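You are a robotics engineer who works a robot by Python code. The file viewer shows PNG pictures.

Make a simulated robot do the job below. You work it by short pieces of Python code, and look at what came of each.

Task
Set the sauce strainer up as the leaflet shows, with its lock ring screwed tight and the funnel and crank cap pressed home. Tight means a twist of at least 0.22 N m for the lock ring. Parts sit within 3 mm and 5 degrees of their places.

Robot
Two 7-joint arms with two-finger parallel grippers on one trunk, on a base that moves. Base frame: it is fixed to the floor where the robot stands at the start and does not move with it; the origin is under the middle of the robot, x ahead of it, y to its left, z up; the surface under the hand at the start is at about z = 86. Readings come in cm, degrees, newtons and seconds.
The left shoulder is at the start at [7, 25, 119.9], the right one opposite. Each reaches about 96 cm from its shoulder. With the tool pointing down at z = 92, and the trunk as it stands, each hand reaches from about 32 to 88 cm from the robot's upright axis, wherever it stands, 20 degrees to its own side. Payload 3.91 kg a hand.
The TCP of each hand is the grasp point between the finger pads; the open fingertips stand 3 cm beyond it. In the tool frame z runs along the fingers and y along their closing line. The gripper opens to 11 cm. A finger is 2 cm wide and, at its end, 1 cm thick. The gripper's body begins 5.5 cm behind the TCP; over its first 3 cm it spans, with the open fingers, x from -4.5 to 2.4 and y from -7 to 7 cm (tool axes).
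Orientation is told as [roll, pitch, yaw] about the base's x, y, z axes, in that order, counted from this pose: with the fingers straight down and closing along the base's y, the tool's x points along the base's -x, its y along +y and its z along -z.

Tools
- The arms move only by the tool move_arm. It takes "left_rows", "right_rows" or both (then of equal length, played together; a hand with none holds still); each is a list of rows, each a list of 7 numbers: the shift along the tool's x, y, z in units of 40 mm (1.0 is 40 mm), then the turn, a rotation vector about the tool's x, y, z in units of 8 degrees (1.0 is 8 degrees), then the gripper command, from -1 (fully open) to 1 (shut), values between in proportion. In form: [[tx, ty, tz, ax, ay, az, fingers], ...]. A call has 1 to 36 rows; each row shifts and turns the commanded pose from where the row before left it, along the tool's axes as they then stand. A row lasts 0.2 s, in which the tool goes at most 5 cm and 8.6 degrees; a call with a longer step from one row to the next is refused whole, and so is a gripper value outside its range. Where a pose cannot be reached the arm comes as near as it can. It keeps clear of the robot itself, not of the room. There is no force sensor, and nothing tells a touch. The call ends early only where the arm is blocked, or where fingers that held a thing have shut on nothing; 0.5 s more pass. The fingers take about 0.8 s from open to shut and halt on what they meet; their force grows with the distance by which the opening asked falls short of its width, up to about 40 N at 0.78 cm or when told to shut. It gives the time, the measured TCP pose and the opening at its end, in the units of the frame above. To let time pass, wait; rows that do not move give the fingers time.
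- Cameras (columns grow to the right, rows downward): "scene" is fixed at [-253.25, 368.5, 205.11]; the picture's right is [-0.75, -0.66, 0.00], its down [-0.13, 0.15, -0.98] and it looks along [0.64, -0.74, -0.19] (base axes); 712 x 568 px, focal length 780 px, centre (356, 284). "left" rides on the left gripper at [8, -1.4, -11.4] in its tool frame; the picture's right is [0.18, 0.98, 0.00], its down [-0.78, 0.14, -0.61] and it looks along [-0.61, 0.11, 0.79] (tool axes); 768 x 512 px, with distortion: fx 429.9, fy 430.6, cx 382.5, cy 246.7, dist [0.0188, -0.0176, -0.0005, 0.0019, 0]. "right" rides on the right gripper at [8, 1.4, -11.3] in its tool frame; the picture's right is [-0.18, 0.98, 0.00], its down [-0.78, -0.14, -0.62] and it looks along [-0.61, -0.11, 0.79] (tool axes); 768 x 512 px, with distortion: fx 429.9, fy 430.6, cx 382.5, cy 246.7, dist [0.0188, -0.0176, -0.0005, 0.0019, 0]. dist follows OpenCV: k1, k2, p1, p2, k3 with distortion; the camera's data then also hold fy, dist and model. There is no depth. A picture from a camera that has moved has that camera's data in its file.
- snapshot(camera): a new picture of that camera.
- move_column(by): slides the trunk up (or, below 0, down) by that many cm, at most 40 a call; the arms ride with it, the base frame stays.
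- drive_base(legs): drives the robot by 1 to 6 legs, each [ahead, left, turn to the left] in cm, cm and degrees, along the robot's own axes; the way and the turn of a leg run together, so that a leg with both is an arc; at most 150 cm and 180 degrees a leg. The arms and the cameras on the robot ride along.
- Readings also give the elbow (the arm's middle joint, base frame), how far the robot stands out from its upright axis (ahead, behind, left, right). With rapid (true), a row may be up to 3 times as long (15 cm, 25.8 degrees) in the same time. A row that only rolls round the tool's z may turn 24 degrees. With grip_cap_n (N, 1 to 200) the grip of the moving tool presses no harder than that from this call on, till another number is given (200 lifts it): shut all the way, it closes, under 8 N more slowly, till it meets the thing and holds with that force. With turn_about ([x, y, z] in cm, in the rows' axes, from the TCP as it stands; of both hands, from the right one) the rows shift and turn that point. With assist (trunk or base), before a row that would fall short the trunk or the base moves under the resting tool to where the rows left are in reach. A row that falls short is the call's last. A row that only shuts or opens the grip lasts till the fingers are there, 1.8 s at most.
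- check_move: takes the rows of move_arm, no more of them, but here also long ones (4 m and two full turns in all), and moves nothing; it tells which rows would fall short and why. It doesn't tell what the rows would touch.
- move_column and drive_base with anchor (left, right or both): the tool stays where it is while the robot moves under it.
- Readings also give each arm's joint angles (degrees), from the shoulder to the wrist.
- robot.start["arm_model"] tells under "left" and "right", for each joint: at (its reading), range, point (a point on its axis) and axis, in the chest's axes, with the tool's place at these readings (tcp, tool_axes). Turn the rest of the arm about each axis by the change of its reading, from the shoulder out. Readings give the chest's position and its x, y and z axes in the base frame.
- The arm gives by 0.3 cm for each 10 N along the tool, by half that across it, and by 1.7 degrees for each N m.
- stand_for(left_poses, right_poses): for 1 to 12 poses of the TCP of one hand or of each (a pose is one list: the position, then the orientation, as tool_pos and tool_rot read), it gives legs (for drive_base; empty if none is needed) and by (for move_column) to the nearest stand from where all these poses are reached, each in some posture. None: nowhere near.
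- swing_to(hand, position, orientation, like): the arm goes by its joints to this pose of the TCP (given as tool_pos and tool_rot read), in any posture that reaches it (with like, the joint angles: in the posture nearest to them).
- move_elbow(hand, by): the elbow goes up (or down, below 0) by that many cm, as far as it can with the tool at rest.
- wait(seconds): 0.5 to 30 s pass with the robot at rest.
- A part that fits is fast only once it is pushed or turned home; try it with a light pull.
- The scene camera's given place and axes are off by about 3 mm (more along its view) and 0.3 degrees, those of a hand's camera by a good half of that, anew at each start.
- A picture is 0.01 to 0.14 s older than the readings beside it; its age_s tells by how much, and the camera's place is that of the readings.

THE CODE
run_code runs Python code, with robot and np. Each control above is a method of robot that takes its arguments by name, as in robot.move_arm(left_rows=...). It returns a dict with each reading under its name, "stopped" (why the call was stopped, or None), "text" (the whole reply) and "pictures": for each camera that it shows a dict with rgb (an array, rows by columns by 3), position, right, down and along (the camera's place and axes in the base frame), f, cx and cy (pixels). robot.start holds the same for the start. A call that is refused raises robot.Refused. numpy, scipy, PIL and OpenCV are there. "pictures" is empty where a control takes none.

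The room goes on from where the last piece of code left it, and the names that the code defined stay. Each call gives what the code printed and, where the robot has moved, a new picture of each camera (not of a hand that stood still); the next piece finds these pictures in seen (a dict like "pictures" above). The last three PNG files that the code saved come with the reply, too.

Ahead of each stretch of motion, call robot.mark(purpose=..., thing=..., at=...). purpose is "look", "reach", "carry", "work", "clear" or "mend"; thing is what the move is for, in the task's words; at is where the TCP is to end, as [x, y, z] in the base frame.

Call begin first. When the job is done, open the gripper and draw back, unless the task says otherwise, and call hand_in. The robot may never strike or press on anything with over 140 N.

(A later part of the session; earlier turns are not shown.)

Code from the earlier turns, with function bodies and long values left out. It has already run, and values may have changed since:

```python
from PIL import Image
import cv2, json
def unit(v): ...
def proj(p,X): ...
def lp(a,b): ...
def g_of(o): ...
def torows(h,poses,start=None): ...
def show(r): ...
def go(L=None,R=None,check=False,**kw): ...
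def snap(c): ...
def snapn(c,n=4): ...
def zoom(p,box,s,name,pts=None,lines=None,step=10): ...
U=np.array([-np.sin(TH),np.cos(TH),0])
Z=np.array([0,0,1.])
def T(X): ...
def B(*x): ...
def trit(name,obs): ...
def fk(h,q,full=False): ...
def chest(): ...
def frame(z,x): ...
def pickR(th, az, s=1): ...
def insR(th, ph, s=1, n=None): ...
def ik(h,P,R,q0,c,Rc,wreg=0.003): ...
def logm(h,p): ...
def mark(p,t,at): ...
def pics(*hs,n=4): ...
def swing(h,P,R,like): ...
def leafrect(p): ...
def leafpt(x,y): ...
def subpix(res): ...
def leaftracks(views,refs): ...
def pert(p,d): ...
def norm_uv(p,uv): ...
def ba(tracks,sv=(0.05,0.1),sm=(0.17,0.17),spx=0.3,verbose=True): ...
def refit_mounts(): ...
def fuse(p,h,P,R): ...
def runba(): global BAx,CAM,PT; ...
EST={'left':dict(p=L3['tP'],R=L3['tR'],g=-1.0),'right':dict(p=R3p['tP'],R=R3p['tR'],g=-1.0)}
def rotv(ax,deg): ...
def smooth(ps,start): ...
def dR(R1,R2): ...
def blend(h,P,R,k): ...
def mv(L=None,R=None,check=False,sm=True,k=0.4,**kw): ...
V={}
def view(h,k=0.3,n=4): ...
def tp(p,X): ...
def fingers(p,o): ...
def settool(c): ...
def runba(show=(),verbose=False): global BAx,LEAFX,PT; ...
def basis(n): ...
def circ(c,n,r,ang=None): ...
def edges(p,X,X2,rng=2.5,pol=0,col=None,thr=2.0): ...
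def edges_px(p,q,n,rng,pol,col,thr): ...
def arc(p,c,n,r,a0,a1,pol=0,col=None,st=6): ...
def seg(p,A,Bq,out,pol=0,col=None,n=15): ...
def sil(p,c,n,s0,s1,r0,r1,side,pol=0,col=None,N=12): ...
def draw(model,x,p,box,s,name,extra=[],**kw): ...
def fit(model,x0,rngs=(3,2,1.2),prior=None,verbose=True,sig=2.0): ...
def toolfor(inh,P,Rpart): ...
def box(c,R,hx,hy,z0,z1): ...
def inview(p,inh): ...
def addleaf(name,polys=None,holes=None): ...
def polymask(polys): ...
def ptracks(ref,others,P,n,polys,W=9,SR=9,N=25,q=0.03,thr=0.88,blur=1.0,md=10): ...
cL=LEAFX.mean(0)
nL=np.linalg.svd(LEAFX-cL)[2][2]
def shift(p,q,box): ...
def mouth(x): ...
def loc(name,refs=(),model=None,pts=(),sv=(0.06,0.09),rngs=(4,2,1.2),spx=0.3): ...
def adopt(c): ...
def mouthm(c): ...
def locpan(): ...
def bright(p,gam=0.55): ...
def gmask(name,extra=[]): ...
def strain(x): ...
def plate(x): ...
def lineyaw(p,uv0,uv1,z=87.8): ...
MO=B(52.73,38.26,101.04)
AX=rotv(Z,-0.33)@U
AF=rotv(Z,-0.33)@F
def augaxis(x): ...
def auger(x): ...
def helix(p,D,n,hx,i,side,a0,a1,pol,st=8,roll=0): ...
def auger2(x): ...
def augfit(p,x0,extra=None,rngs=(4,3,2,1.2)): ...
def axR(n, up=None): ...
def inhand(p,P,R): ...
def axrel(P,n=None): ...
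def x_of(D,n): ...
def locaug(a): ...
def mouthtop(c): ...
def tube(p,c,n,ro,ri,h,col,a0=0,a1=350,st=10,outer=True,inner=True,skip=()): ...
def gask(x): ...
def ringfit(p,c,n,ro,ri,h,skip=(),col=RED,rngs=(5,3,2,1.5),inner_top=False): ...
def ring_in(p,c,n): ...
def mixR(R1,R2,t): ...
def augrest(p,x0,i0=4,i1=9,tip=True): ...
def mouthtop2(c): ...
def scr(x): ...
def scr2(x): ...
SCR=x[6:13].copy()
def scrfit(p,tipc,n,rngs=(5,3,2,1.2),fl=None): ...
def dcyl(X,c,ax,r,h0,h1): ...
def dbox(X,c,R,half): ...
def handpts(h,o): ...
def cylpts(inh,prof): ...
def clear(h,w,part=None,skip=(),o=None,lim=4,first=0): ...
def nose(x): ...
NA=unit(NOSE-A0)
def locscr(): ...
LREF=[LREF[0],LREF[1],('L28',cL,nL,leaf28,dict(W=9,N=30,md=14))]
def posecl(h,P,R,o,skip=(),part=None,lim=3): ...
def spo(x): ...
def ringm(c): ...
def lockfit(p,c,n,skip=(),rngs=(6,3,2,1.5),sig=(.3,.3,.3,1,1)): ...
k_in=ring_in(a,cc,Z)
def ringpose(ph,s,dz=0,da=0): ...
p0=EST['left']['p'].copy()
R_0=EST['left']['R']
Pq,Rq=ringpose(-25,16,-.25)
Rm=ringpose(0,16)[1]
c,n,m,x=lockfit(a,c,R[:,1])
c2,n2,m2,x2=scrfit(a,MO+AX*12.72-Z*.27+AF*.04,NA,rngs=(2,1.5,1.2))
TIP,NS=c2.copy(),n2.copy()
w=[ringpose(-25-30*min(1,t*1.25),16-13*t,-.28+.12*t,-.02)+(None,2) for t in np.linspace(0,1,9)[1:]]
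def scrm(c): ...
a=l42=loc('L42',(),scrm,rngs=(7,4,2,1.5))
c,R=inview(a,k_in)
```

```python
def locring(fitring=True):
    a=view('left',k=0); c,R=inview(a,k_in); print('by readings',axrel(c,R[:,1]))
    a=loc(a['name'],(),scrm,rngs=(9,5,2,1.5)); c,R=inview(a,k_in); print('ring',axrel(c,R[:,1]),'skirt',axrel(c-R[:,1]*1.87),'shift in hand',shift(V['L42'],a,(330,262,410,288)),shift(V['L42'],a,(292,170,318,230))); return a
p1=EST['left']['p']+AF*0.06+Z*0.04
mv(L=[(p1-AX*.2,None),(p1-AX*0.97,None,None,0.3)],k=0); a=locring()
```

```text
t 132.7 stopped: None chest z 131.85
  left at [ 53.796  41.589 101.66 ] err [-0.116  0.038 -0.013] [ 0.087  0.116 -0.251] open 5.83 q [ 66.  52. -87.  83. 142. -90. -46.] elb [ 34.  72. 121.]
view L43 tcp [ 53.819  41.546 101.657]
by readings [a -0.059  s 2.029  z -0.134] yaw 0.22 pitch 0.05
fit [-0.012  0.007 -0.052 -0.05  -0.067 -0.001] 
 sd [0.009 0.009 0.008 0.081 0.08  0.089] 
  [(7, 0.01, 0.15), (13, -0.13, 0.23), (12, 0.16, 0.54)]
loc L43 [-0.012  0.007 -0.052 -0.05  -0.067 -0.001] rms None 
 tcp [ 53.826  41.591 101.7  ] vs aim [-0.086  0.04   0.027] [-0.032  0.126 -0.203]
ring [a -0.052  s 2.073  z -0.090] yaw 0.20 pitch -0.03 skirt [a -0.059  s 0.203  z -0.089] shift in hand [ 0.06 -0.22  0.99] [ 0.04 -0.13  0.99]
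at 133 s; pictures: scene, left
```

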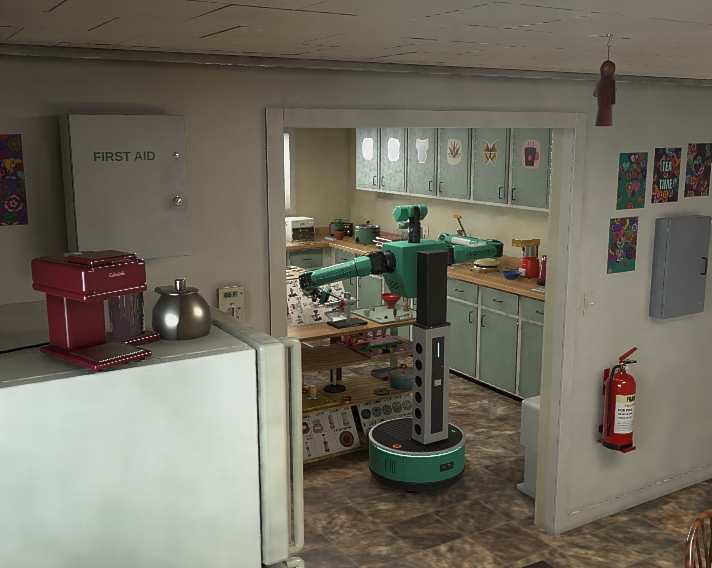

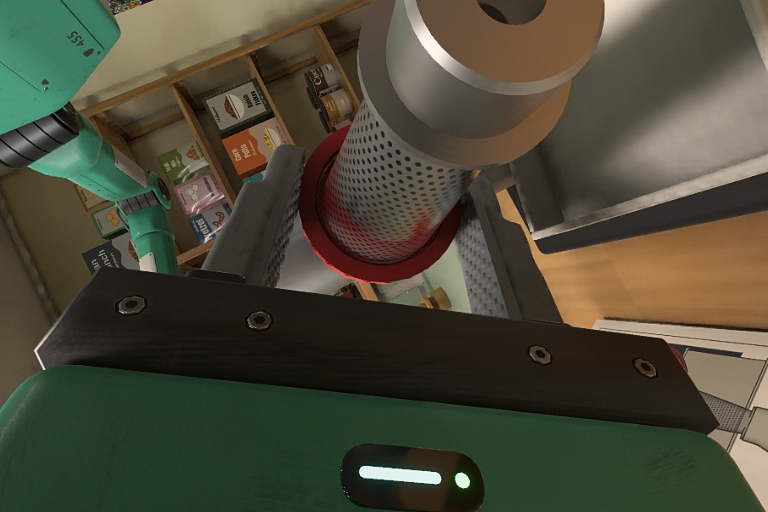

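```python
p1=EST['left']['p']+AF*0.04+Z*0.06
mv(L=[(p1-AX*.1,None),(p1-AX*0.7,None,None,0.3)],k=0); a=locring()
```

```text
t 133.9 stopped: None chest z 131.66
  left at [ 53.909  41.195 101.77 ] err [-0.039  0.344  0.037] [ 0.087  0.116 -0.251] open 5.83 q [ 66.  52. -86.  83. 142. -90. -45.] elb [ 34.  72. 121.]
view L44 tcp [ 53.874  41.203 101.716]
by readings [a -0.003  s 1.687  z -0.075] yaw 0.24 pitch 0.05
fit [-0.062 -0.002  0.057 -0.034 -0.065 -0.006] 
 sd [0.01  0.01  0.009 0.084 0.081 0.089] 
  [0, (11, -0.1, 0.12), (16, -0.38, 0.56)]
loc L44 [-0.062 -0.002  0.057 -0.034 -0.065 -0.006] rms None 
 tcp [ 53.841  41.137 101.779] vs aim [-0.107  0.286  0.046] [-0.019  0.141 -0.234]
ring [a -0.036  s 1.619  z -0.011] yaw 0.23 pitch -0.02 skirt [a -0.044  s -0.251  z -0.010] shift in hand [ 0.29 -0.31  0.99] [ 0.06 -0.22  0.99]
at 134 s; pictures: scene, left
```

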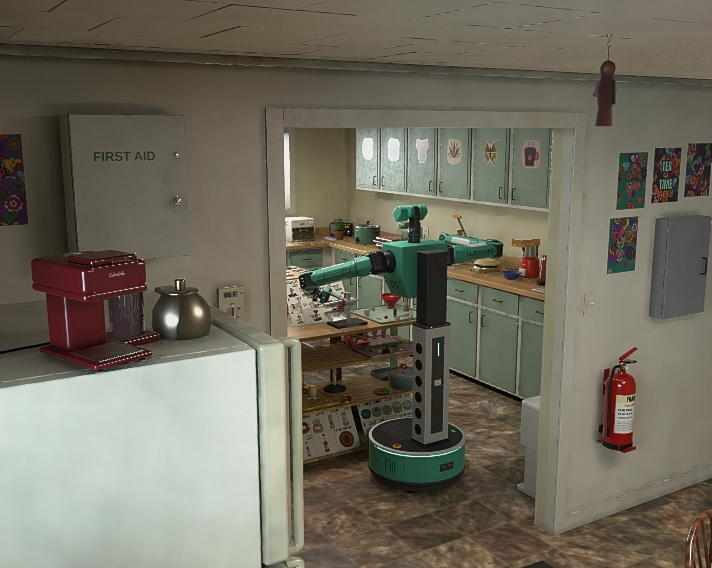

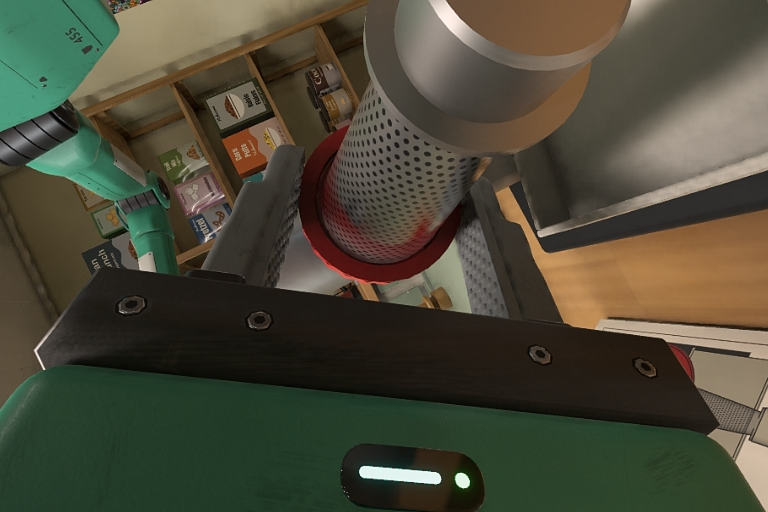

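```python
PH=[-55.0]
def orbit(deg,ds=0,g=None,step=7.0,shiftv=None):
    e=EST['left']; c=e['p']+e['R']@k_in[0]; n=int(np.ceil(abs(deg)/step)); w=[]
    for i in range(1,n+1):
        t=i/n; Rm=rotv(-AX,deg*t); w.append((c+Rm@(e['p']-c)+AX*ds*t+(0 if shiftv is None else shiftv*t),Rm@e['R'],g,4,8.5))
    return w
def state(a):
    c,R=inview(a,k_in); u=R[:,2]; print('ring by readings',axrel(c,R[:,1]),'ph %.2f'%np.degrees(np.arctan2(-u@AF,u[2])),'lag about axis %.2f'%(dR(a['tR'],EST['left']['R'])@AX),'aim',axrel(EST['left']['p']+EST['left']['R']@k_in[0]))
w=orbit(100,-0.05); mark('work','lock ring',w[-1][0])
mv(L=w,k=0,grip_cap_n=20); a=view('left',k=0); state(a); print(shift(V['L42'],a,(330,262,410,288)),shift(V['L42'],a,(292,170,318,230)))
```

```text
t 137.7 stopped: None chest z 131.77
  left at [ 51.844  41.096 101.93 ] err [-0.044  0.283 -0.025] [0.165 0.577 0.154] open 5.82 q [ 52.  77. -83. 124.  89. -12. -81.] elb [ 18.  80. 125.]
view L45 tcp [ 51.78   41.147 101.959]
ring by readings [a -0.035  s 1.618  z -0.067] yaw -0.16 pitch 0.12 ph 44.49 lag about axis 0.51 aim [a 0.080  s 1.280  z -0.060]
[ 3.3  -0.45  0.71] [1.46 6.7  0.86]
at 138 s; pictures: scene, left
```

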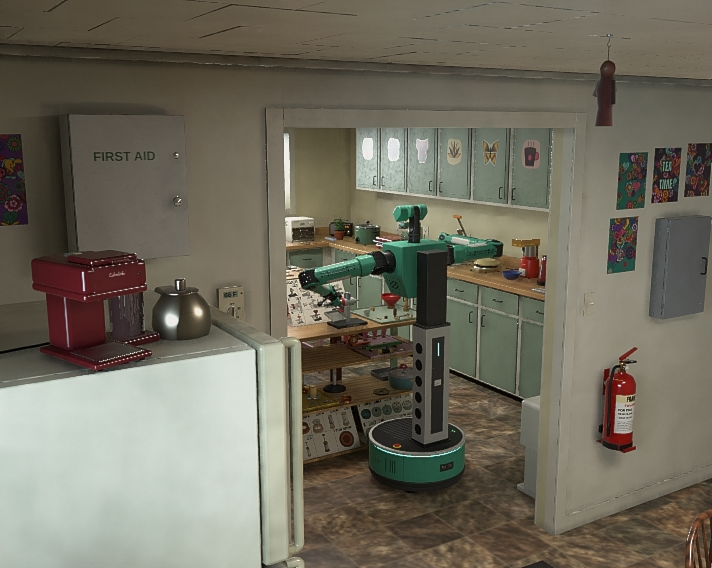

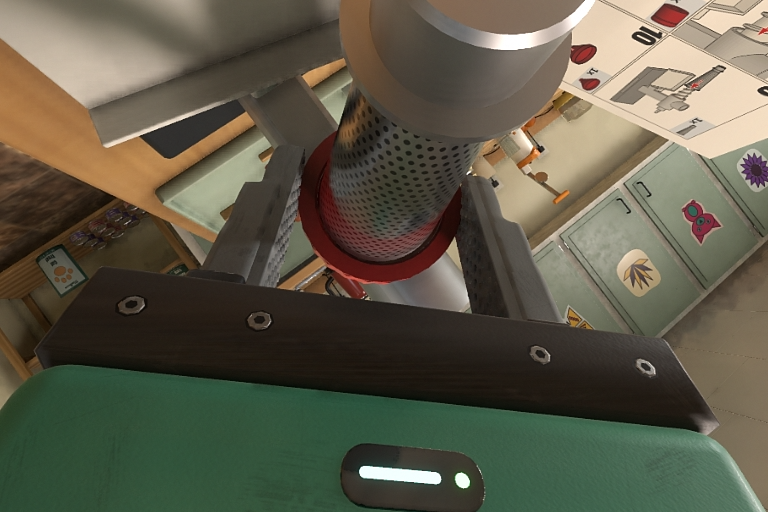

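```python
gmask('L45',[[(335,0),(600,0),(570,100),(480,170),(335,150)]])
def scrm2(c):
    H,rh,rt,hc,rc,rf,hf=SCR; e1,e2=basis(NS); v=CAM[c['name']]['position']-TIP; mid=np.degrees(np.arctan2(v@e2,v@e1))
    return [arc(c,TIP,NS,rt,mid-70,mid+70,0,st=10),arc(c,TIP-NS*(H-hc),NS,1.25,mid-70,mid+70,0,st=10),arc(c,TIP-NS*(H-hc),NS,rc,mid-110,mid-70,0,st=10),arc(c,TIP-NS*(H-hc),NS,rc,mid+70,mid+110,0,st=10)]
for nm in('L42','L43','L44','L45'):
    a=loc(nm,(),scrm2,rngs=(9,5,2,1.5)); c,R=inview(a,k_in); print(nm,'ring',axrel(c,R[:,1]))
zoom(bright(CAM['L44'],.7),(280,110,480,310),6,'a.png',step=20); zoom(bright(a,.7),(280,110,480,310),6,'b.png',step=20)
draw(lambda x:scrm2(a),0,a,(320,0,620,200),4,'c.png',step=20)
```

```text
fit [ 0.069  0.027  0.036 -0.128 -0.048 -0.001] 
 sd [0.01  0.01  0.014 0.08  0.078 0.089] 
  [(15, -0.12, 0.12), (15, 0.98, 0.98), (3, -1.03, 1.03), (5, -0.65, 0.65)]
loc L42 [ 0.069  0.027  0.036 -0.128 -0.048 -0.001] rms None 
 tcp [ 53.788  42.558 101.584] vs aim [-0.069  0.036 -0.049] [-0.038  0.124 -0.054]
L42 ring [a -0.093  s 3.037  z -0.205] yaw 0.05 pitch -0.04
fit [-0.017  0.013 -0.072 -0.072 -0.065 -0.004] 
 sd [0.01  0.011 0.015 0.083 0.081 0.089] 
  [(12, -0.17, 0.19), (14, 0.5, 0.63), (2, -1.35, 1.35), 0]
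loc L43 [-0.017  0.013 -0.072 -0.072 -0.065 -0.004] rms None 
 tcp [ 53.835  41.608 101.712] vs aim [-0.077  0.056  0.039] [-0.041  0.127 -0.182]
L43 ring [a -0.043  s 2.089  z -0.078] yaw 0.18 pitch -0.04
fit [-0.069  0.004  0.035 -0.066 -0.069 -0.011] 
 sd [0.01  0.011 0.012 0.082 0.078 0.089] 
  [(10, -0.09, 0.09), (14, 0.14, 0.53), (4, -1.2, 1.2), 0]
loc L44 [-0.069  0.004  0.035 -0.066 -0.069 -0.011] rms None 
 tcp [ 53.851  41.156 101.796] vs aim [-0.097  0.305  0.063] [-0.036  0.142 -0.206]
L44 ring [a -0.025  s 1.638  z 0.007] yaw 0.21 pitch -0.04
fit [-0.009  0.04   0.126 -0.043 -0.016 -0.001] 
 sd [0.01  0.009 0.011 0.085 0.083 0.089] 
  [(3, -0.46, 0.82), (12, -0.0, 0.07), (5, -0.05, 0.05), (1, -0.24, 0.24)]
loc L45 [-0.009  0.04   0.126 -0.043 -0.016 -0.001] rms None 
 tcp [ 51.761  41.015 101.989] vs aim [-0.127  0.202  0.034] [0.102 0.508 0.118]
L45 ring [a -0.054  s 1.485  z -0.036] yaw -0.12 pitch 0.10
at 138 s; pictures: a.png, b.png, c.png
```

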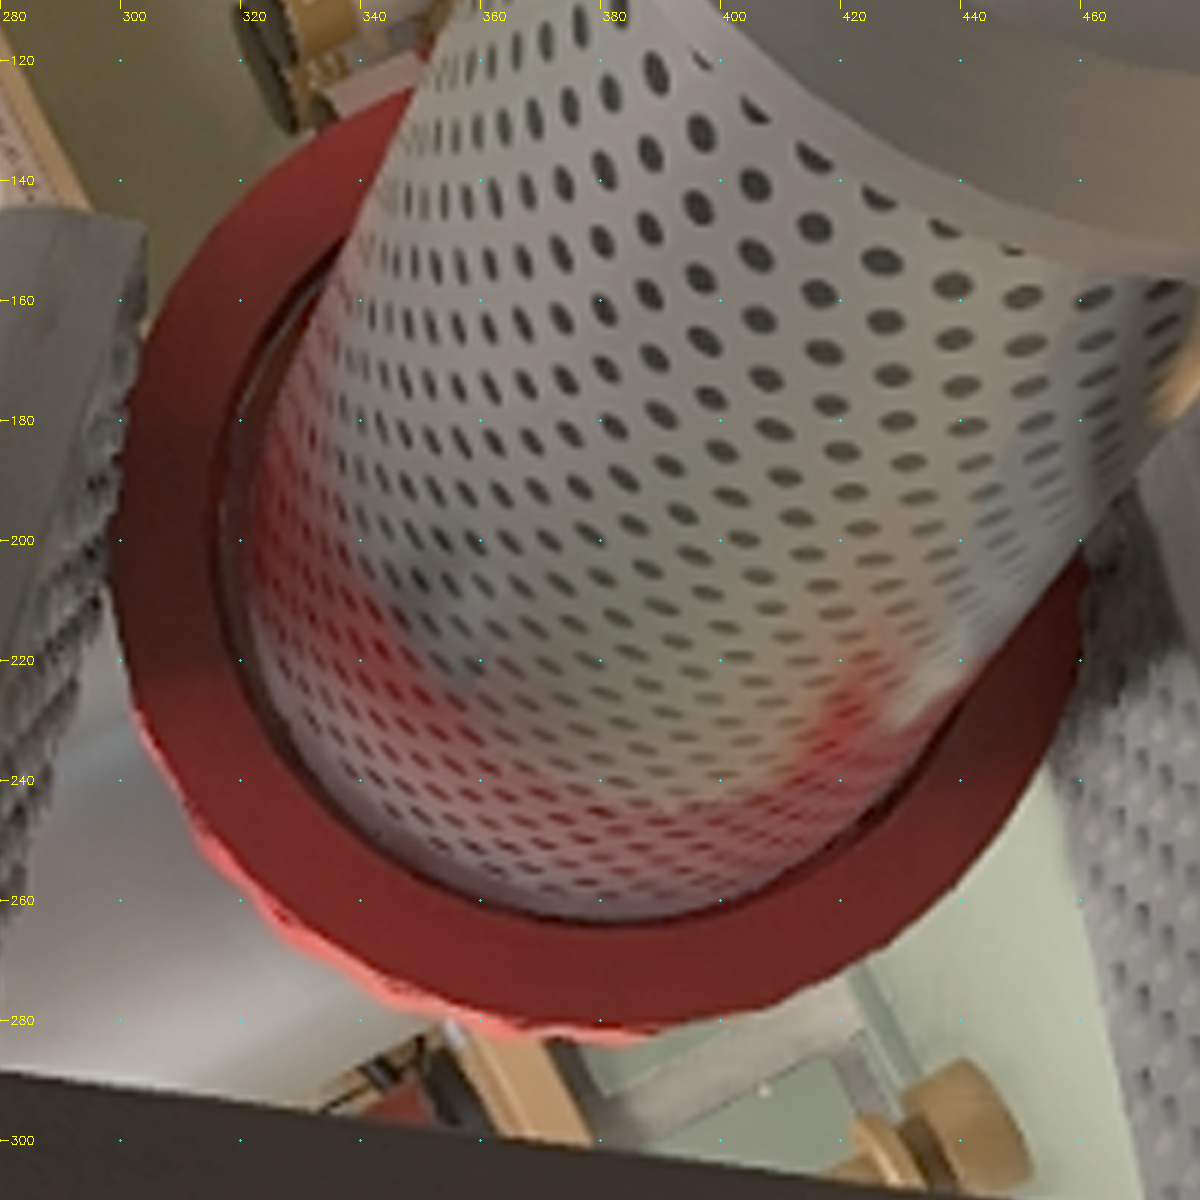

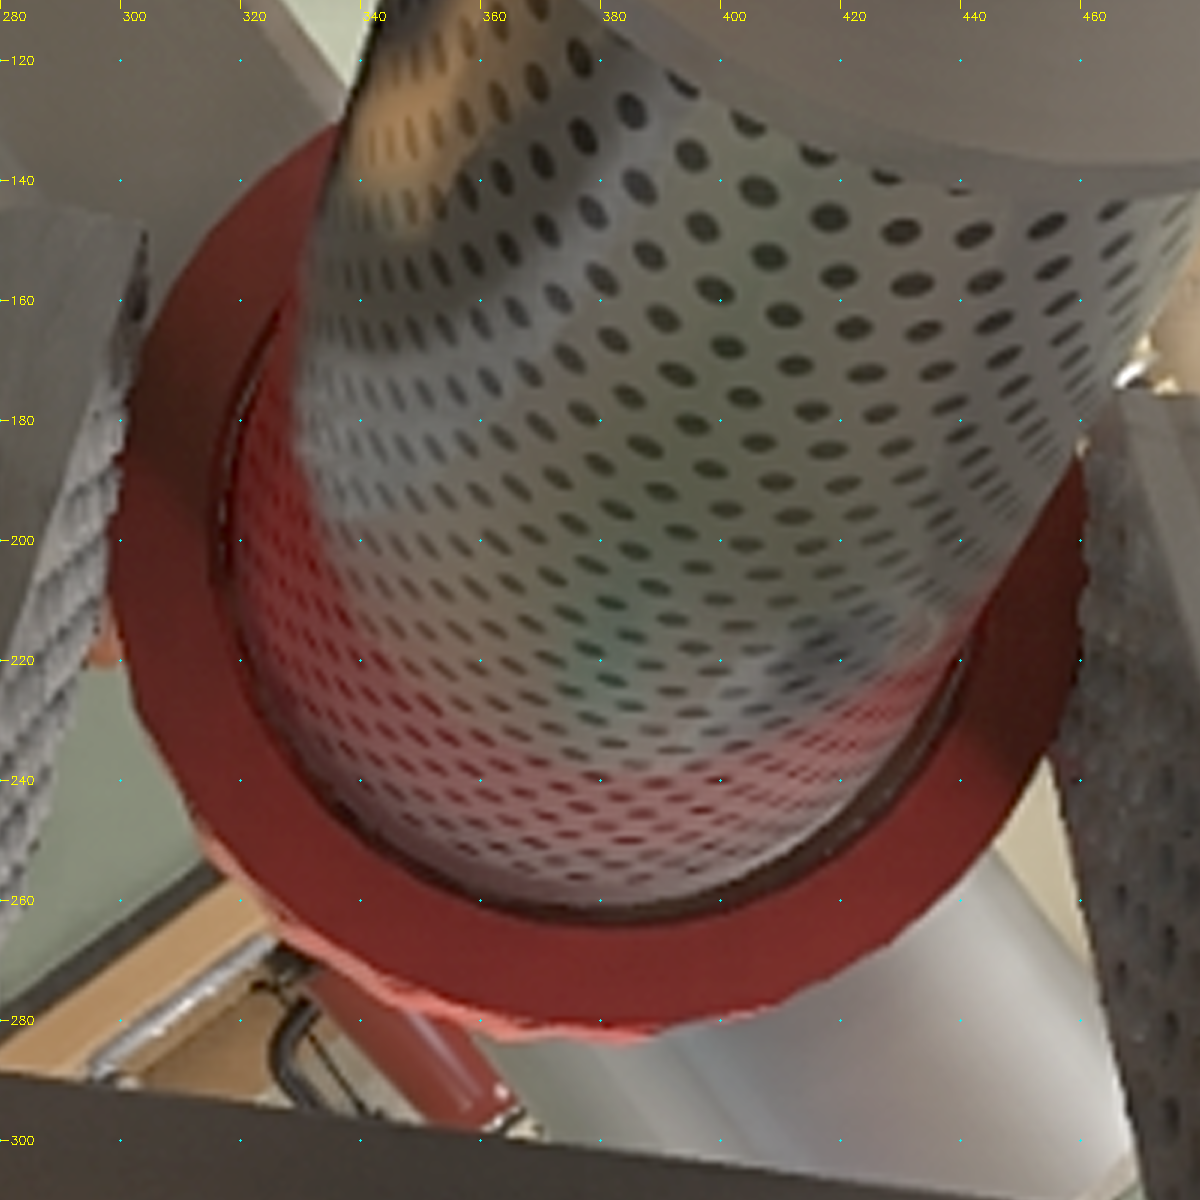

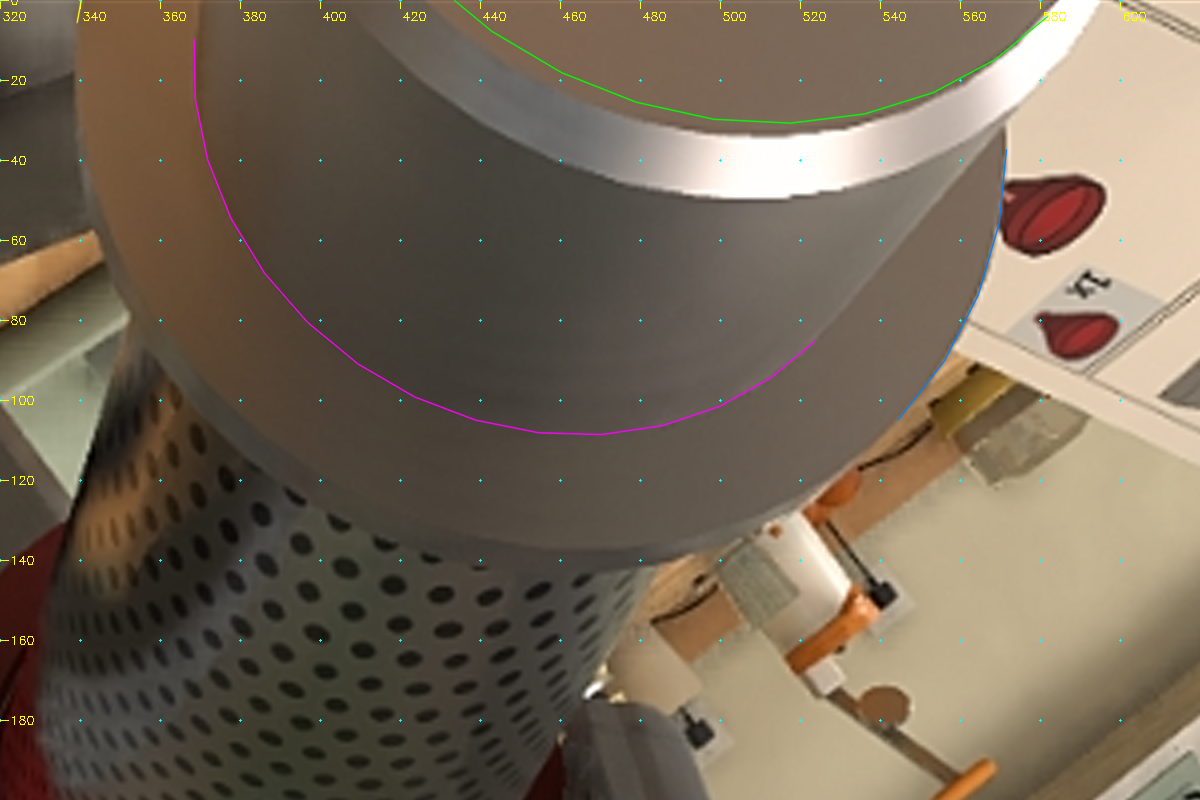

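```python
def ribs(a,c,n):
    """radius profile of the ring's top outer edge against angle in the tool frame"""
    Rk=a['tR']@k_in[1]; e1=unit(Rk[:,0]-n*(Rk[:,0]@n)); e2=np.cross(e1,n); ang=np.arange(20,171,.5); t=np.radians(ang); rr=np.arange(2.7,3.25,.01)
    X=c+rr[:,None,None]*(np.cos(t)[None,:,None]*e1+np.sin(t)[None,:,None]*e2); q=proj(a,X.reshape(-1,3)).reshape(len(rr),len(t),2).astype(np.float32)
    return cv2.resize(cv2.remap(bright(a,.7)['rgb'],q[...,0],q[...,1],cv2.INTER_CUBIC),None,fx=4,fy=3,interpolation=cv2.INTER_CUBIC)
def ringnow(a):
    c,R=inview(a,k_in); e1,e2=basis(R[:,1]); v=a['position']-c; mid=np.degrees(np.arctan2(v@e2,v@e1))
    c2,n,m,x=lockfit(a,c+R[:,1]*.1,R[:,1],skip=[(mid+115,mid+245)],sig=(.3,.3,.3,.3,.3)); print('  ring seen',axrel(c2,n),'in hand',R.T@(c2-c)); return ribs(a,c2,n)
def stroke(deg=102,cap=12,ds=-0.1,back=0.1):
    e=EST['left']
    mv(L=[(e['p']+AX*back,None,g_of(6.5)),(None,None,g_of(6.9))],k=0,sm=False)
    mv(L=orbit(-deg,0,step=8.4),k=0)
    mv(L=[(None,None,1.0)],k=0,grip_cap_n=cap); a0=view('left',k=0); state(a0); i0=ringnow(a0)
    mv(L=orbit(deg,ds),k=0); a=view('left',k=0); state(a); i1=ringnow(a)
    Image.fromarray(np.vstack([i0,i1])).save('a.png'); return a0,a
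i=ringnow(CAM['L44']); i=ringnow(CAM['L45'])
a0,a=stroke()
```

```text
fit [-0.012 -0.062  0.005 -0.212 -0.158] 
 sd [0.009 0.02  0.005 0.249 0.25 ] 
  [(21, -0.13, 0.2), (17, 0.29, 0.39)]
  ring seen [a -0.017  s 1.675  z 0.012] yaw -0.01 pitch -0.19 in hand [0.    0.037 0.009]
fit [-0.023 -0.049  0.006 -0.293  0.025] 
 sd [0.007 0.02  0.004 0.235 0.26 ] 
  [(20, -0.0, 0.17), (15, 0.04, 0.19)]
  ring seen [a -0.062  s 1.532  z -0.030] yaw -0.41 pitch 0.12 in hand [-0.001  0.046  0.009]
t 138.6 stopped: None chest z 131.74
  left at [ 51.69   40.954 101.87 ] err [-0.199  0.041 -0.085] [0.247 0.52  0.154] open 6.93 q [ 52.  77. -83. 124.  88. -12. -80.] elb [ 19.  79. 125.]
t 142.0 stopped: None chest z 131.78
  left at [ 53.921  40.884 101.71 ] err [-0.052 -0.017  0.017] [-0.161  0.298 -0.241] open 6.93 q [ 65.  51. -86.  83. 142. -91. -44.] elb [ 34.  71. 120.]
t 143.2 stopped: None chest z 131.79
  left at [ 53.891  40.781 101.81 ] err [-0.083 -0.12   0.117] [-0.143  0.433 -0.079] open 5.89 q [ 65.  51. -86.  83. 142. -91. -44.] elb [ 34.  71. 121.]
view L46 tcp [ 53.893  40.769 101.775]
ring by readings [a -0.007  s 1.248  z 0.033] yaw 0.10 pitch -0.08 ph -57.43 lag about axis 0.43 aim [a 0.080  s 1.380  z -0.060]
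fit [ 0.066  0.205 -0.004 -0.051 -0.162] 
 sd [0.009 0.02  0.005 0.263 0.224] 
  [(23, -0.14, 0.36), (17, 0.24, 0.24)]
  ring seen [a -0.006  s 1.564  z 0.029] yaw 0.05 pitch -0.24 in hand [ 0.003  0.315 -0.002]
t 146.9 stopped: None chest z 131.81
  left at [ 51.806  40.749 101.87 ] err [-0.082 -0.064 -0.085] [ 0.066  0.436 -0.146] open 5.9 q [ 51.  77. -83. 124.  88. -12. -81.] elb [ 18.  80. 125.]
view L47 tcp [ 51.753  40.74  101.942]
ring by readings [a -0.065  s 1.204  z -0.080] yaw 0.15 pitch 0.05 ph 44.62 lag about axis 0.37 aim [a 0.080  s 1.280  z -0.060]
fit [ 0.07   0.218  0.004 -0.216 -0.004] 
 sd [0.006 0.018 0.004 0.219 0.257] 
  [(20, 0.0, 0.13), (15, -0.0, 0.13)]
  ring seen [a -0.065  s 1.533  z -0.076] yaw -0.06 pitch 0.05 in hand [0.003 0.329 0.003]
at 147 s; pictures: scene, left, a.png
```

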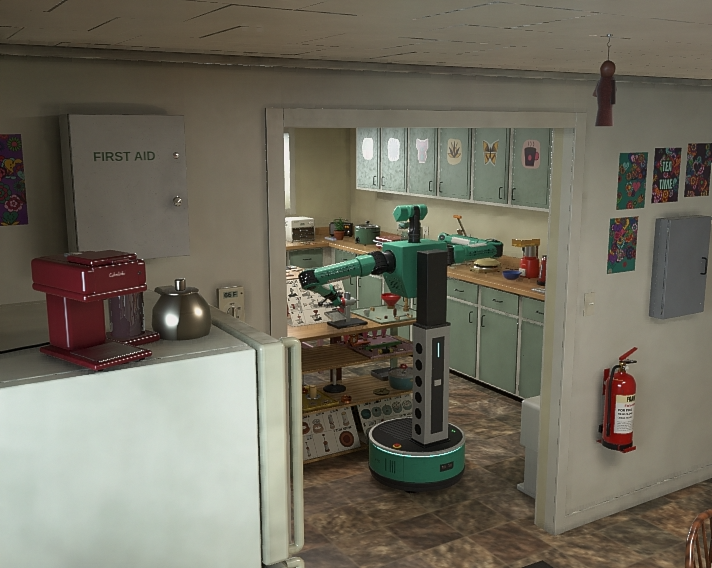

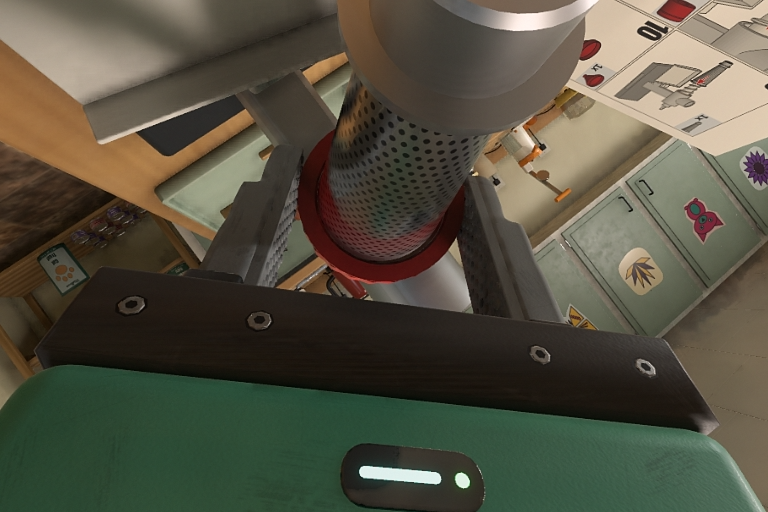

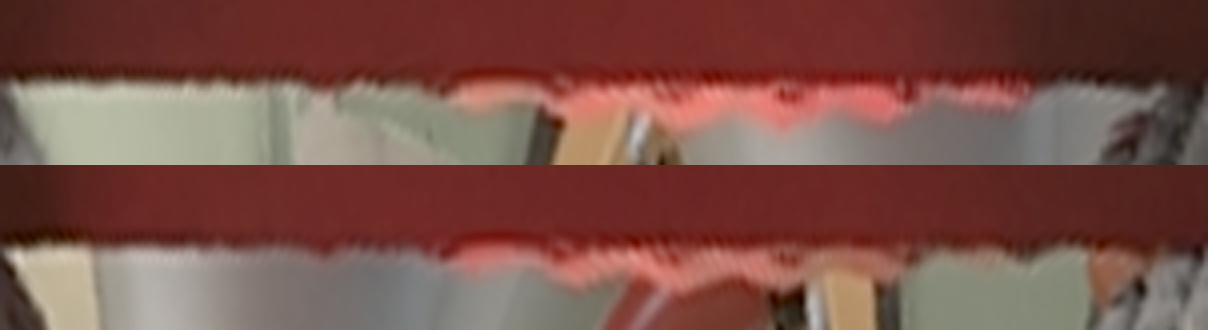

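```python
leaf45=[[(605,3),(765,3),(765,135),(710,152),(575,88),(585,40)]]
def scrm3(c):
    H,rh,rt,hc,rc,rf,hf=SCR; e1,e2=basis(NS); v=CAM[c['name']]['position']-TIP; mid=np.degrees(np.arctan2(v@e2,v@e1))
    return [arc(c,TIP-NS*(H-hc),NS,1.25,mid-70,mid+70,0,st=10),arc(c,TIP-NS*(H-hc),NS,rc,mid-110,mid-70,0,st=10),arc(c,TIP-NS*(H-hc),NS,rc,mid+50,mid+90,0,st=10)]
def depth(nm):
    V[nm]['mask']=V['L45']['mask']
    if nm!='L45':
        a=loc(nm,[('L45',cL,nL,leaf45,dict(W=9,N=30,md=12))],scrm3,rngs=(6,3,2))
    ringnow(CAM[nm])
depth('L45'); depth('L47')
```

```text
fit [-0.023 -0.049  0.006 -0.293  0.025] 
 sd [0.007 0.02  0.004 0.235 0.26 ] 
  [(20, -0.0, 0.17), (15, 0.04, 0.19)]
  ring seen [a -0.062  s 1.532  z -0.030] yaw -0.41 pitch 0.12 in hand [-0.001  0.046  0.009]
L45 23 tracks {'L47': 23}
fit [ 0.029  0.049  0.089  0.038 -0.005 -0.086] 
 sd [0.002 0.004 0.009 0.035 0.02  0.045] 
  [(12, -0.01, 0.14), (5, -0.25, 0.25), (2, -0.0, 0.13)]
loc L47 [ 0.029  0.049  0.089  0.038 -0.005 -0.086] rms 0.18414786720823692 
 tcp [ 51.764  40.651 101.988] vs aim [-0.124 -0.162  0.033] [ 0.076  0.464 -0.132]
fit [ 0.069  0.217  0.005 -0.214  0.002] 
 sd [0.006 0.018 0.004 0.215 0.255] 
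  [(20, 0.0, 0.12), (16, 0.0, 0.13)]
  ring seen [a -0.054  s 1.444  z -0.032] yaw -0.08 pitch 0.07 in hand [0.002 0.328 0.004]
at 147 s; pictures: none, as the robot has not moved
```

```python
a0,a=stroke(107,back=0.15); depth(a['name'])
```

```text
t 147.6 stopped: None chest z 131.74
  left at [ 51.669  41.021 101.93 ] err [-0.22   0.058 -0.025] [ 0.066  0.436 -0.046] open 6.9 q [ 51.  77. -82. 124.  90. -12. -82.] elb [ 18.  79. 125.]
t 150.8 stopped: None chest z 131.75
  left at [ 53.762  40.992 101.66 ] err [-0.27   0.041  0.07 ] [-0.151  0.487 -0.033] open 6.9 q [ 65.  50. -87.  80. 145. -94. -42.] elb [ 35.  71. 120.]
t 152.0 stopped: None chest z 131.75
  left at [ 53.809  40.975 101.65 ] err [-0.223  0.025  0.06 ] [0.06  0.548 0.2  ] open 5.92 q [ 65.  50. -87.  80. 145. -94. -42.] elb [ 35.  71. 120.]
view L48 tcp [ 53.835  40.925 101.589]
ring by readings [a -0.118  s 1.400  z -0.051] yaw -0.16 pitch 0.03 ph -62.54 lag about axis 0.54 aim [a 0.080  s 1.430  z -0.060]
fit [0.058 0.007 0.009 0.111 0.043] 
 sd [0.011 0.024 0.006 0.273 0.253] 
  [(19, -0.11, 0.47), (17, 0.18, 0.47)]
  ring seen [a -0.065  s 1.524  z -0.042] yaw -0.05 pitch 0.07 in hand [0.017 0.124 0.052]
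t 155.9 stopped: None chest z 131.78
  left at [ 51.815  40.888 101.84 ] err [-0.074  0.025 -0.115] [0.027 0.038 0.154] open 5.93 q [ 51.  77. -83. 124.  88. -11. -81.] elb [ 19.  80. 125.]
view L49 tcp [ 51.801  40.876 101.891]
ring by readings [a -0.006  s 1.344  z -0.124] yaw -0.10 pitch -0.02 ph 44.94 lag about axis 0.06 aim [a 0.080  s 1.330  z -0.060]
fit [-0.029  0.037  0.038 -0.172  0.138] 
 sd [0.007 0.02  0.004 0.268 0.27 ] 
  [(19, -0.02, 0.23), (16, -0.01, 0.18)]
  ring seen [a -0.045  s 1.470  z -0.087] yaw -0.28 pitch 0.12 in hand [-0.001  0.127  0.054]
L45 22 tracks {'L49': 22}
fit [ 0.002  0.062  0.106 -0.008  0.03  -0.078] 
 sd [0.002 0.004 0.009 0.037 0.021 0.046] 
  [(12, 0.04, 0.1), (5, -0.06, 0.06), (2, -0.49, 0.5)]
loc L49 [ 0.002  0.062  0.106 -0.008  0.03  -0.078] rms 0.10126701096232137 
 tcp [ 51.788  40.766 101.946] vs aim [-0.101 -0.097 -0.009] [-0.057  0.13   0.126]
fit [-0.027  0.038  0.038 -0.173  0.129] 
 sd [0.007 0.02  0.004 0.266 0.27 ] 
  [(19, -0.02, 0.23), (15, -0.01, 0.15)]
  ring seen [a -0.057  s 1.362  z -0.033] yaw -0.30 pitch 0.07 in hand [0.    0.128 0.053]
at 156 s; pictures: scene, a.png
```

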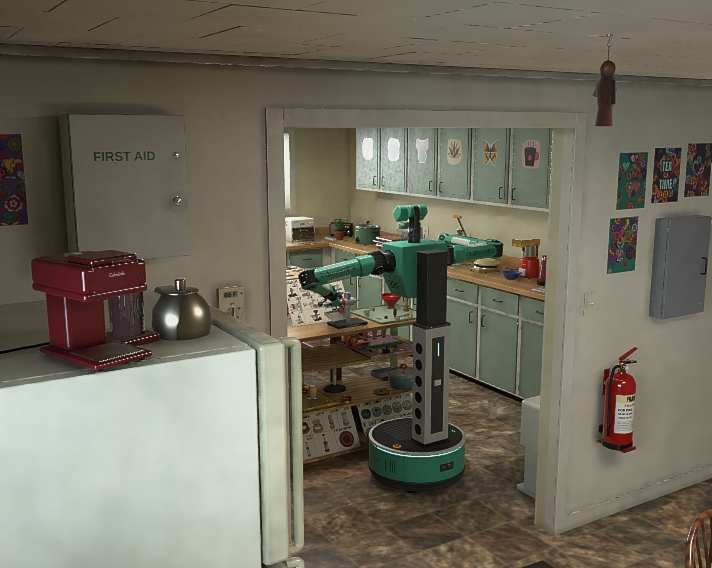

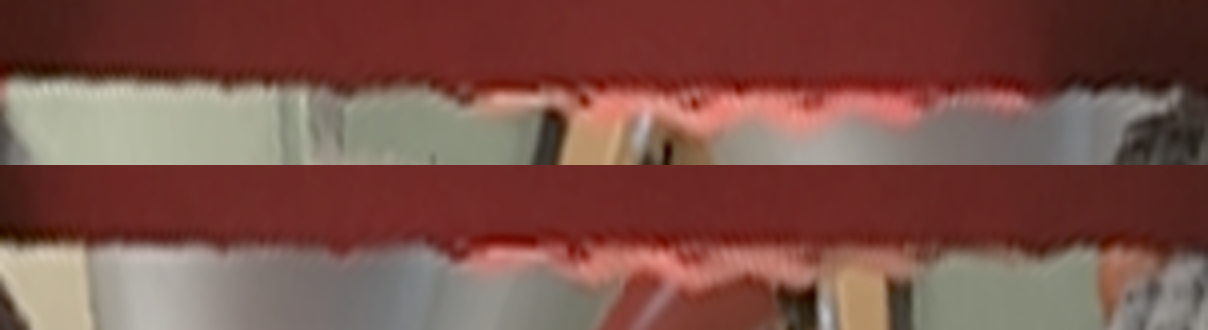

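```python
a0,a=stroke(107,back=0.0,ds=-0.09,cap=14); depth(a['name'])
```

```text
t 157.0 stopped: None chest z 131.71
  left at [ 51.668  40.822 101.96 ] err [-0.22  -0.041  0.005] [ 0.198  0.448 -0.196] open 6.9 q [ 51.  77. -82. 124.  90. -12. -82.] elb [ 19.  80. 125.]
t 160.5 stopped: None chest z 131.78
  left at [ 53.842  40.87  101.81 ] err [-0.189  0.02   0.22 ] [ 0.048  0.411 -0.067] open 6.9 q [ 64.  50. -86.  80. 144. -94. -42.] elb [ 35.  71. 120.]
t 161.6 stopped: None chest z 131.77
  left at [ 53.806  40.817 101.53 ] err [-0.225 -0.034 -0.06 ] [ 0.097  0.203 -0.001] open 5.86 q [ 64.  50. -86.  80. 144. -94. -42.] elb [ 35.  71. 120.]
view L50 tcp [ 53.782  40.81  101.523]
ring by readings [a -0.172  s 1.289  z -0.124] yaw 0.03 pitch 0.04 ph -62.21 lag about axis 0.21 aim [a 0.080  s 1.330  z -0.060]
fit [ 0.087  0.073  0.002 -0.116  0.003] 
 sd [0.01  0.024 0.005 0.267 0.257] 
  [(20, -0.06, 0.49), (17, 0.06, 0.44)]
  ring seen [a -0.111  s 1.485  z -0.121] yaw -0.08 pitch 0.04 in hand [0.026 0.196 0.054]
t 165.8 stopped: None chest z 131.75
  left at [ 51.894  40.735 101.86 ] err [ 0.006 -0.038 -0.095] [-0.186  0.084  0.104] open 5.84 q [ 50.  77. -81. 124.  88. -11. -81.] elb [ 19.  80. 125.]
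view L51 tcp [ 51.903  40.753 101.827]
ring by readings [a 0.097  s 1.219  z -0.184] yaw -0.14 pitch -0.21 ph 44.94 lag about axis 0.06 aim [a 0.080  s 1.240  z -0.060]
fit [-0.022  0.067  0.042 -0.128  0.019] 
 sd [0.006 0.02  0.004 0.227 0.273] 
  [(20, -0.02, 0.17), (13, 0.03, 0.15)]
  ring seen [a 0.056  s 1.376  z -0.142] yaw -0.27 pitch -0.19 in hand [0.001 0.157 0.059]
L45 22 tracks {'L51': 22}
fit [-0.023  0.145  0.082 -0.062 -0.04  -0.113] 
 sd [0.002 0.004 0.01  0.037 0.022 0.047] 
  [(11, 0.11, 0.14), (5, -0.04, 0.41), (2, -0.72, 0.72)]
loc L51 [-0.023  0.145  0.082 -0.062 -0.04  -0.113] rms 0.14482746996865206 
 tcp [ 51.794  40.65  101.933] vs aim [-0.094 -0.123 -0.022] [-0.257  0.174  0.077]
fit [-0.022  0.071  0.044 -0.091  0.013] 
 sd [0.006 0.02  0.004 0.232 0.273] 
  [(20, -0.05, 0.21), (13, 0.05, 0.18)]
  ring seen [a -0.057  s 1.274  z -0.036] yaw -0.17 pitch -0.24 in hand [0.001 0.161 0.061]
at 166 s; pictures: scene, a.png
```

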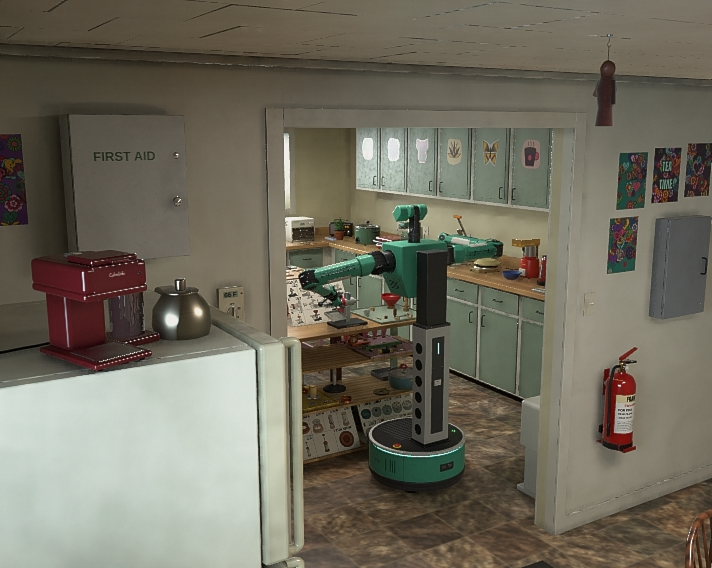

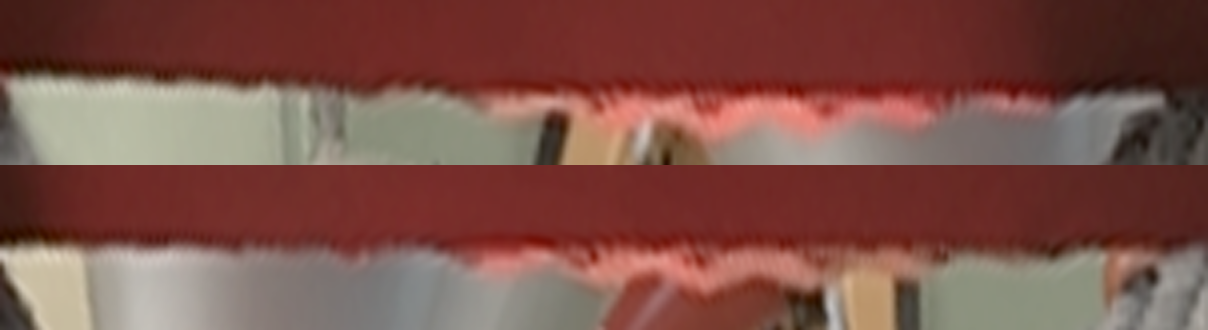

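```python
a0,a=stroke(107,back=0.0,ds=-0.09,cap=14); depth(a['name'])
```

```text
t 166.6 stopped: None chest z 131.98
  left at [ 51.681  40.847 102.06 ] err [-0.207  0.074  0.105] [ 0.066  0.436 -0.046] open 6.83 q [ 50.  77. -81. 124.  89. -12. -81.] elb [ 19.  79. 125.]
t 169.8 stopped: None chest z 131.76
  left at [ 53.833  40.731 101.66 ] err [-0.198 -0.029  0.07 ] [-0.164  0.35  -0.201] open 6.83 q [ 65.  50. -88.  80. 145. -93. -42.] elb [ 35.  71. 121.]
t 171.1 stopped: None chest z 131.87
  left at [ 53.965  40.678 101.67 ] err [-0.066 -0.083  0.08 ] [-0.04   0.208 -0.034] open 5.88 q [ 65.  50. -87.  81. 145. -93. -42.] elb [ 35.  71. 120.]
view L52 tcp [ 53.897  40.671 101.651]
ring by readings [a -0.054  s 1.148  z 0.006] yaw -0.01 pitch -0.07 ph -62.18 lag about axis 0.18 aim [a 0.080  s 1.240  z -0.060]
fit [ 0.075  0.056 -0.014 -0.295 -0.126] 
 sd [0.012 0.027 0.006 0.265 0.261] 
  [(16, -0.15, 0.45), (16, 0.05, 0.54)]
  ring seen [a -0.000  s 1.324  z -0.008] yaw -0.31 pitch -0.20 in hand [0.038 0.176 0.041]
t 175.1 stopped: None chest z 131.76
  left at [ 51.815  40.585 101.92 ] err [-0.072 -0.098 -0.035] [-0.086  0.225  0.104] open 5.83 q [ 50.  77. -82. 124.  86. -11. -79.] elb [ 19.  79. 125.]
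view L53 tcp [ 51.808  40.661 101.939]
ring by readings [a 0.001  s 1.128  z -0.077] yaw -0.17 pitch -0.09 ph 44.83 lag about axis 0.17 aim [a 0.080  s 1.150  z -0.060]
fit [0.007 0.054 0.02  0.025 0.075] 
 sd [0.007 0.02  0.004 0.244 0.252] 
  [(19, -0.02, 0.14), (12, 0.21, 0.25)]
  ring seen [a -0.009  s 1.282  z -0.057] yaw -0.15 pitch -0.02 in hand [0.008 0.154 0.021]
L45 23 tracks {'L53': 23}
fit [-0.023  0.052  0.097  0.014 -0.033 -0.069] 
 sd [0.003 0.004 0.01  0.035 0.02  0.044] 
  [(11, 0.03, 0.09), (5, -0.01, 0.15), (2, -0.72, 0.72)]
loc L53 [-0.023  0.052  0.097  0.014 -0.033 -0.069] rms 0.10156192820042127 
 tcp [ 51.769  40.556 101.957] vs aim [-0.118 -0.127  0.002] [-0.071  0.246  0.156]
fit [0.007 0.054 0.021 0.013 0.086] 
 sd [0.007 0.02  0.004 0.244 0.252] 
  [(19, -0.02, 0.14), (12, 0.2, 0.25)]
  ring seen [a -0.048  s 1.177  z -0.040] yaw -0.14 pitch 0.01 in hand [0.008 0.154 0.021]
at 175 s; pictures: scene, a.png
```

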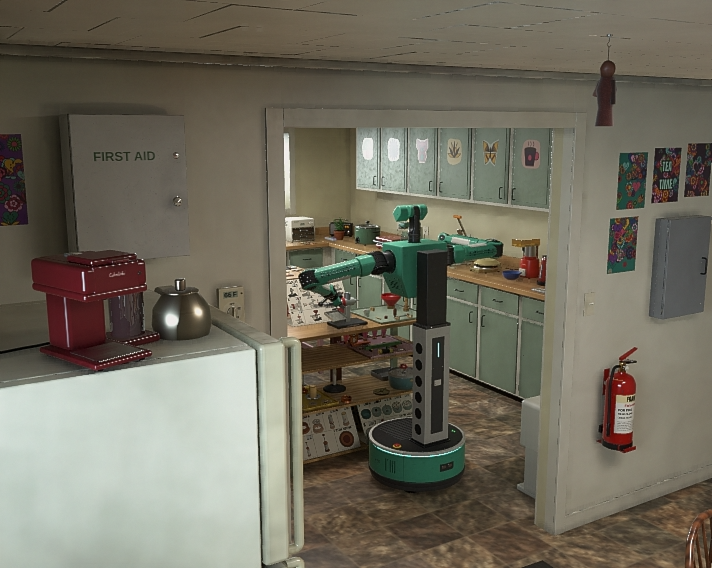

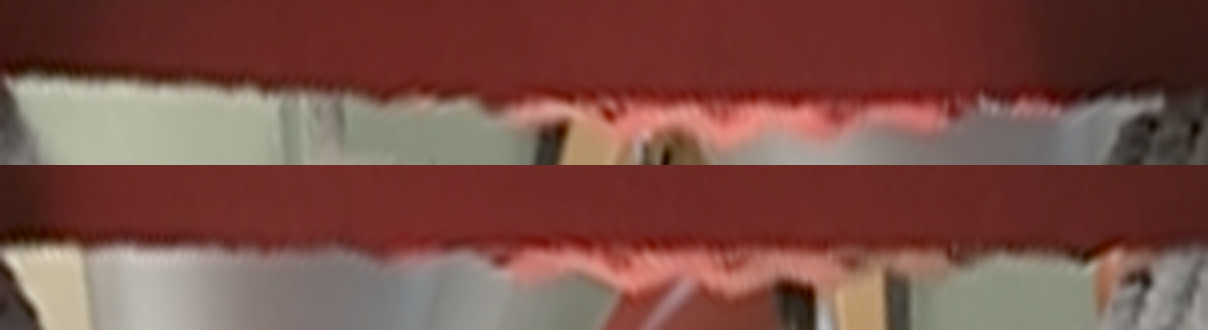

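```python
a0,a=stroke(107,back=0.03,ds=-0.09,cap=14); depth(a['name'])
```

```text
t 176.0 stopped: None chest z 131.78
  left at [ 51.62   40.775 101.81 ] err [-0.268  0.062 -0.145] [ 0.027  0.038 -0.146] open 6.96 q [ 50.  77. -82. 124.  89. -12. -81.] elb [ 19.  79. 125.]
t 179.3 stopped: None chest z 131.57
  left at [ 53.681  40.548 101.79 ] err [-0.35  -0.153  0.2  ] [ 0.172  0.268 -0.   ] open 6.96 q [ 66.  50. -88.  81. 145. -93. -42.] elb [ 35.  71. 121.]
t 180.6 stopped: None chest z 131.78
  left at [ 53.901  40.648 101.67 ] err [-0.13  -0.053  0.08 ] [ 0.111  0.34  -0.134] open 5.88 q [ 66.  50. -88.  81. 145. -93. -42.] elb [ 35.  71. 120.]
view L54 tcp [ 53.843  40.695 101.611]
ring by readings [a -0.112  s 1.176  z -0.036] yaw 0.04 pitch 0.12 ph -62.28 lag about axis 0.28 aim [a 0.080  s 1.180  z -0.060]
fit [ 0.044 -0.023 -0.007 -0.131 -0.005] 
 sd [0.013 0.03  0.005 0.251 0.273] 
  [(15, -0.14, 0.64), (17, 0.07, 0.28)]
  ring seen [a -0.063  s 1.267  z -0.043] yaw -0.09 pitch 0.11 in hand [0.028 0.091 0.04 ]
t 184.5 stopped: None chest z 131.77
  left at [ 51.926  40.598 101.88 ] err [ 0.039 -0.025 -0.075] [0.046 0.237 0.254] open 5.9 q [ 51.  77. -82. 124.  85. -11. -78.] elb [ 19.  80. 125.]
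view L55 tcp [ 51.897  40.584 101.837]
ring by readings [a 0.092  s 1.056  z -0.183] yaw -0.28 pitch 0.04 ph 44.79 lag about axis 0.21 aim [a 0.080  s 1.090  z -0.060]
fit [-0.033  0.016  0.046 -0.233  0.157] 
 sd [0.008 0.023 0.004 0.253 0.267] 
  [(21, 0.07, 0.31), (13, -0.02, 0.17)]
  ring seen [a 0.056  s 1.162  z -0.137] yaw -0.51 pitch 0.20 in hand [0.007 0.106 0.058]
L45 23 tracks {'L55': 23}
fit [-0.035  0.132  0.052 -0.059  0.003 -0.071] 
 sd [0.003 0.004 0.01  0.035 0.02  0.045] 
  [(9, 0.08, 0.09), (5, 0.03, 0.11), (1, -0.23, 0.23)]
loc L55 [-0.035  0.132  0.052 -0.059  0.003 -0.071] rms 0.19533595142974486 
 tcp [ 51.791  40.511 101.932] vs aim [-0.097 -0.112 -0.024] [-0.019  0.271  0.245]
fit [-0.031  0.022  0.046 -0.248  0.13 ] 
 sd [0.008 0.023 0.004 0.255 0.266] 
  [(21, 0.02, 0.27), (13, 0.0, 0.15)]
  ring seen [a -0.052  s 1.093  z -0.042] yaw -0.49 pitch 0.11 in hand [0.006 0.112 0.058]
at 185 s; pictures: scene, a.png
```

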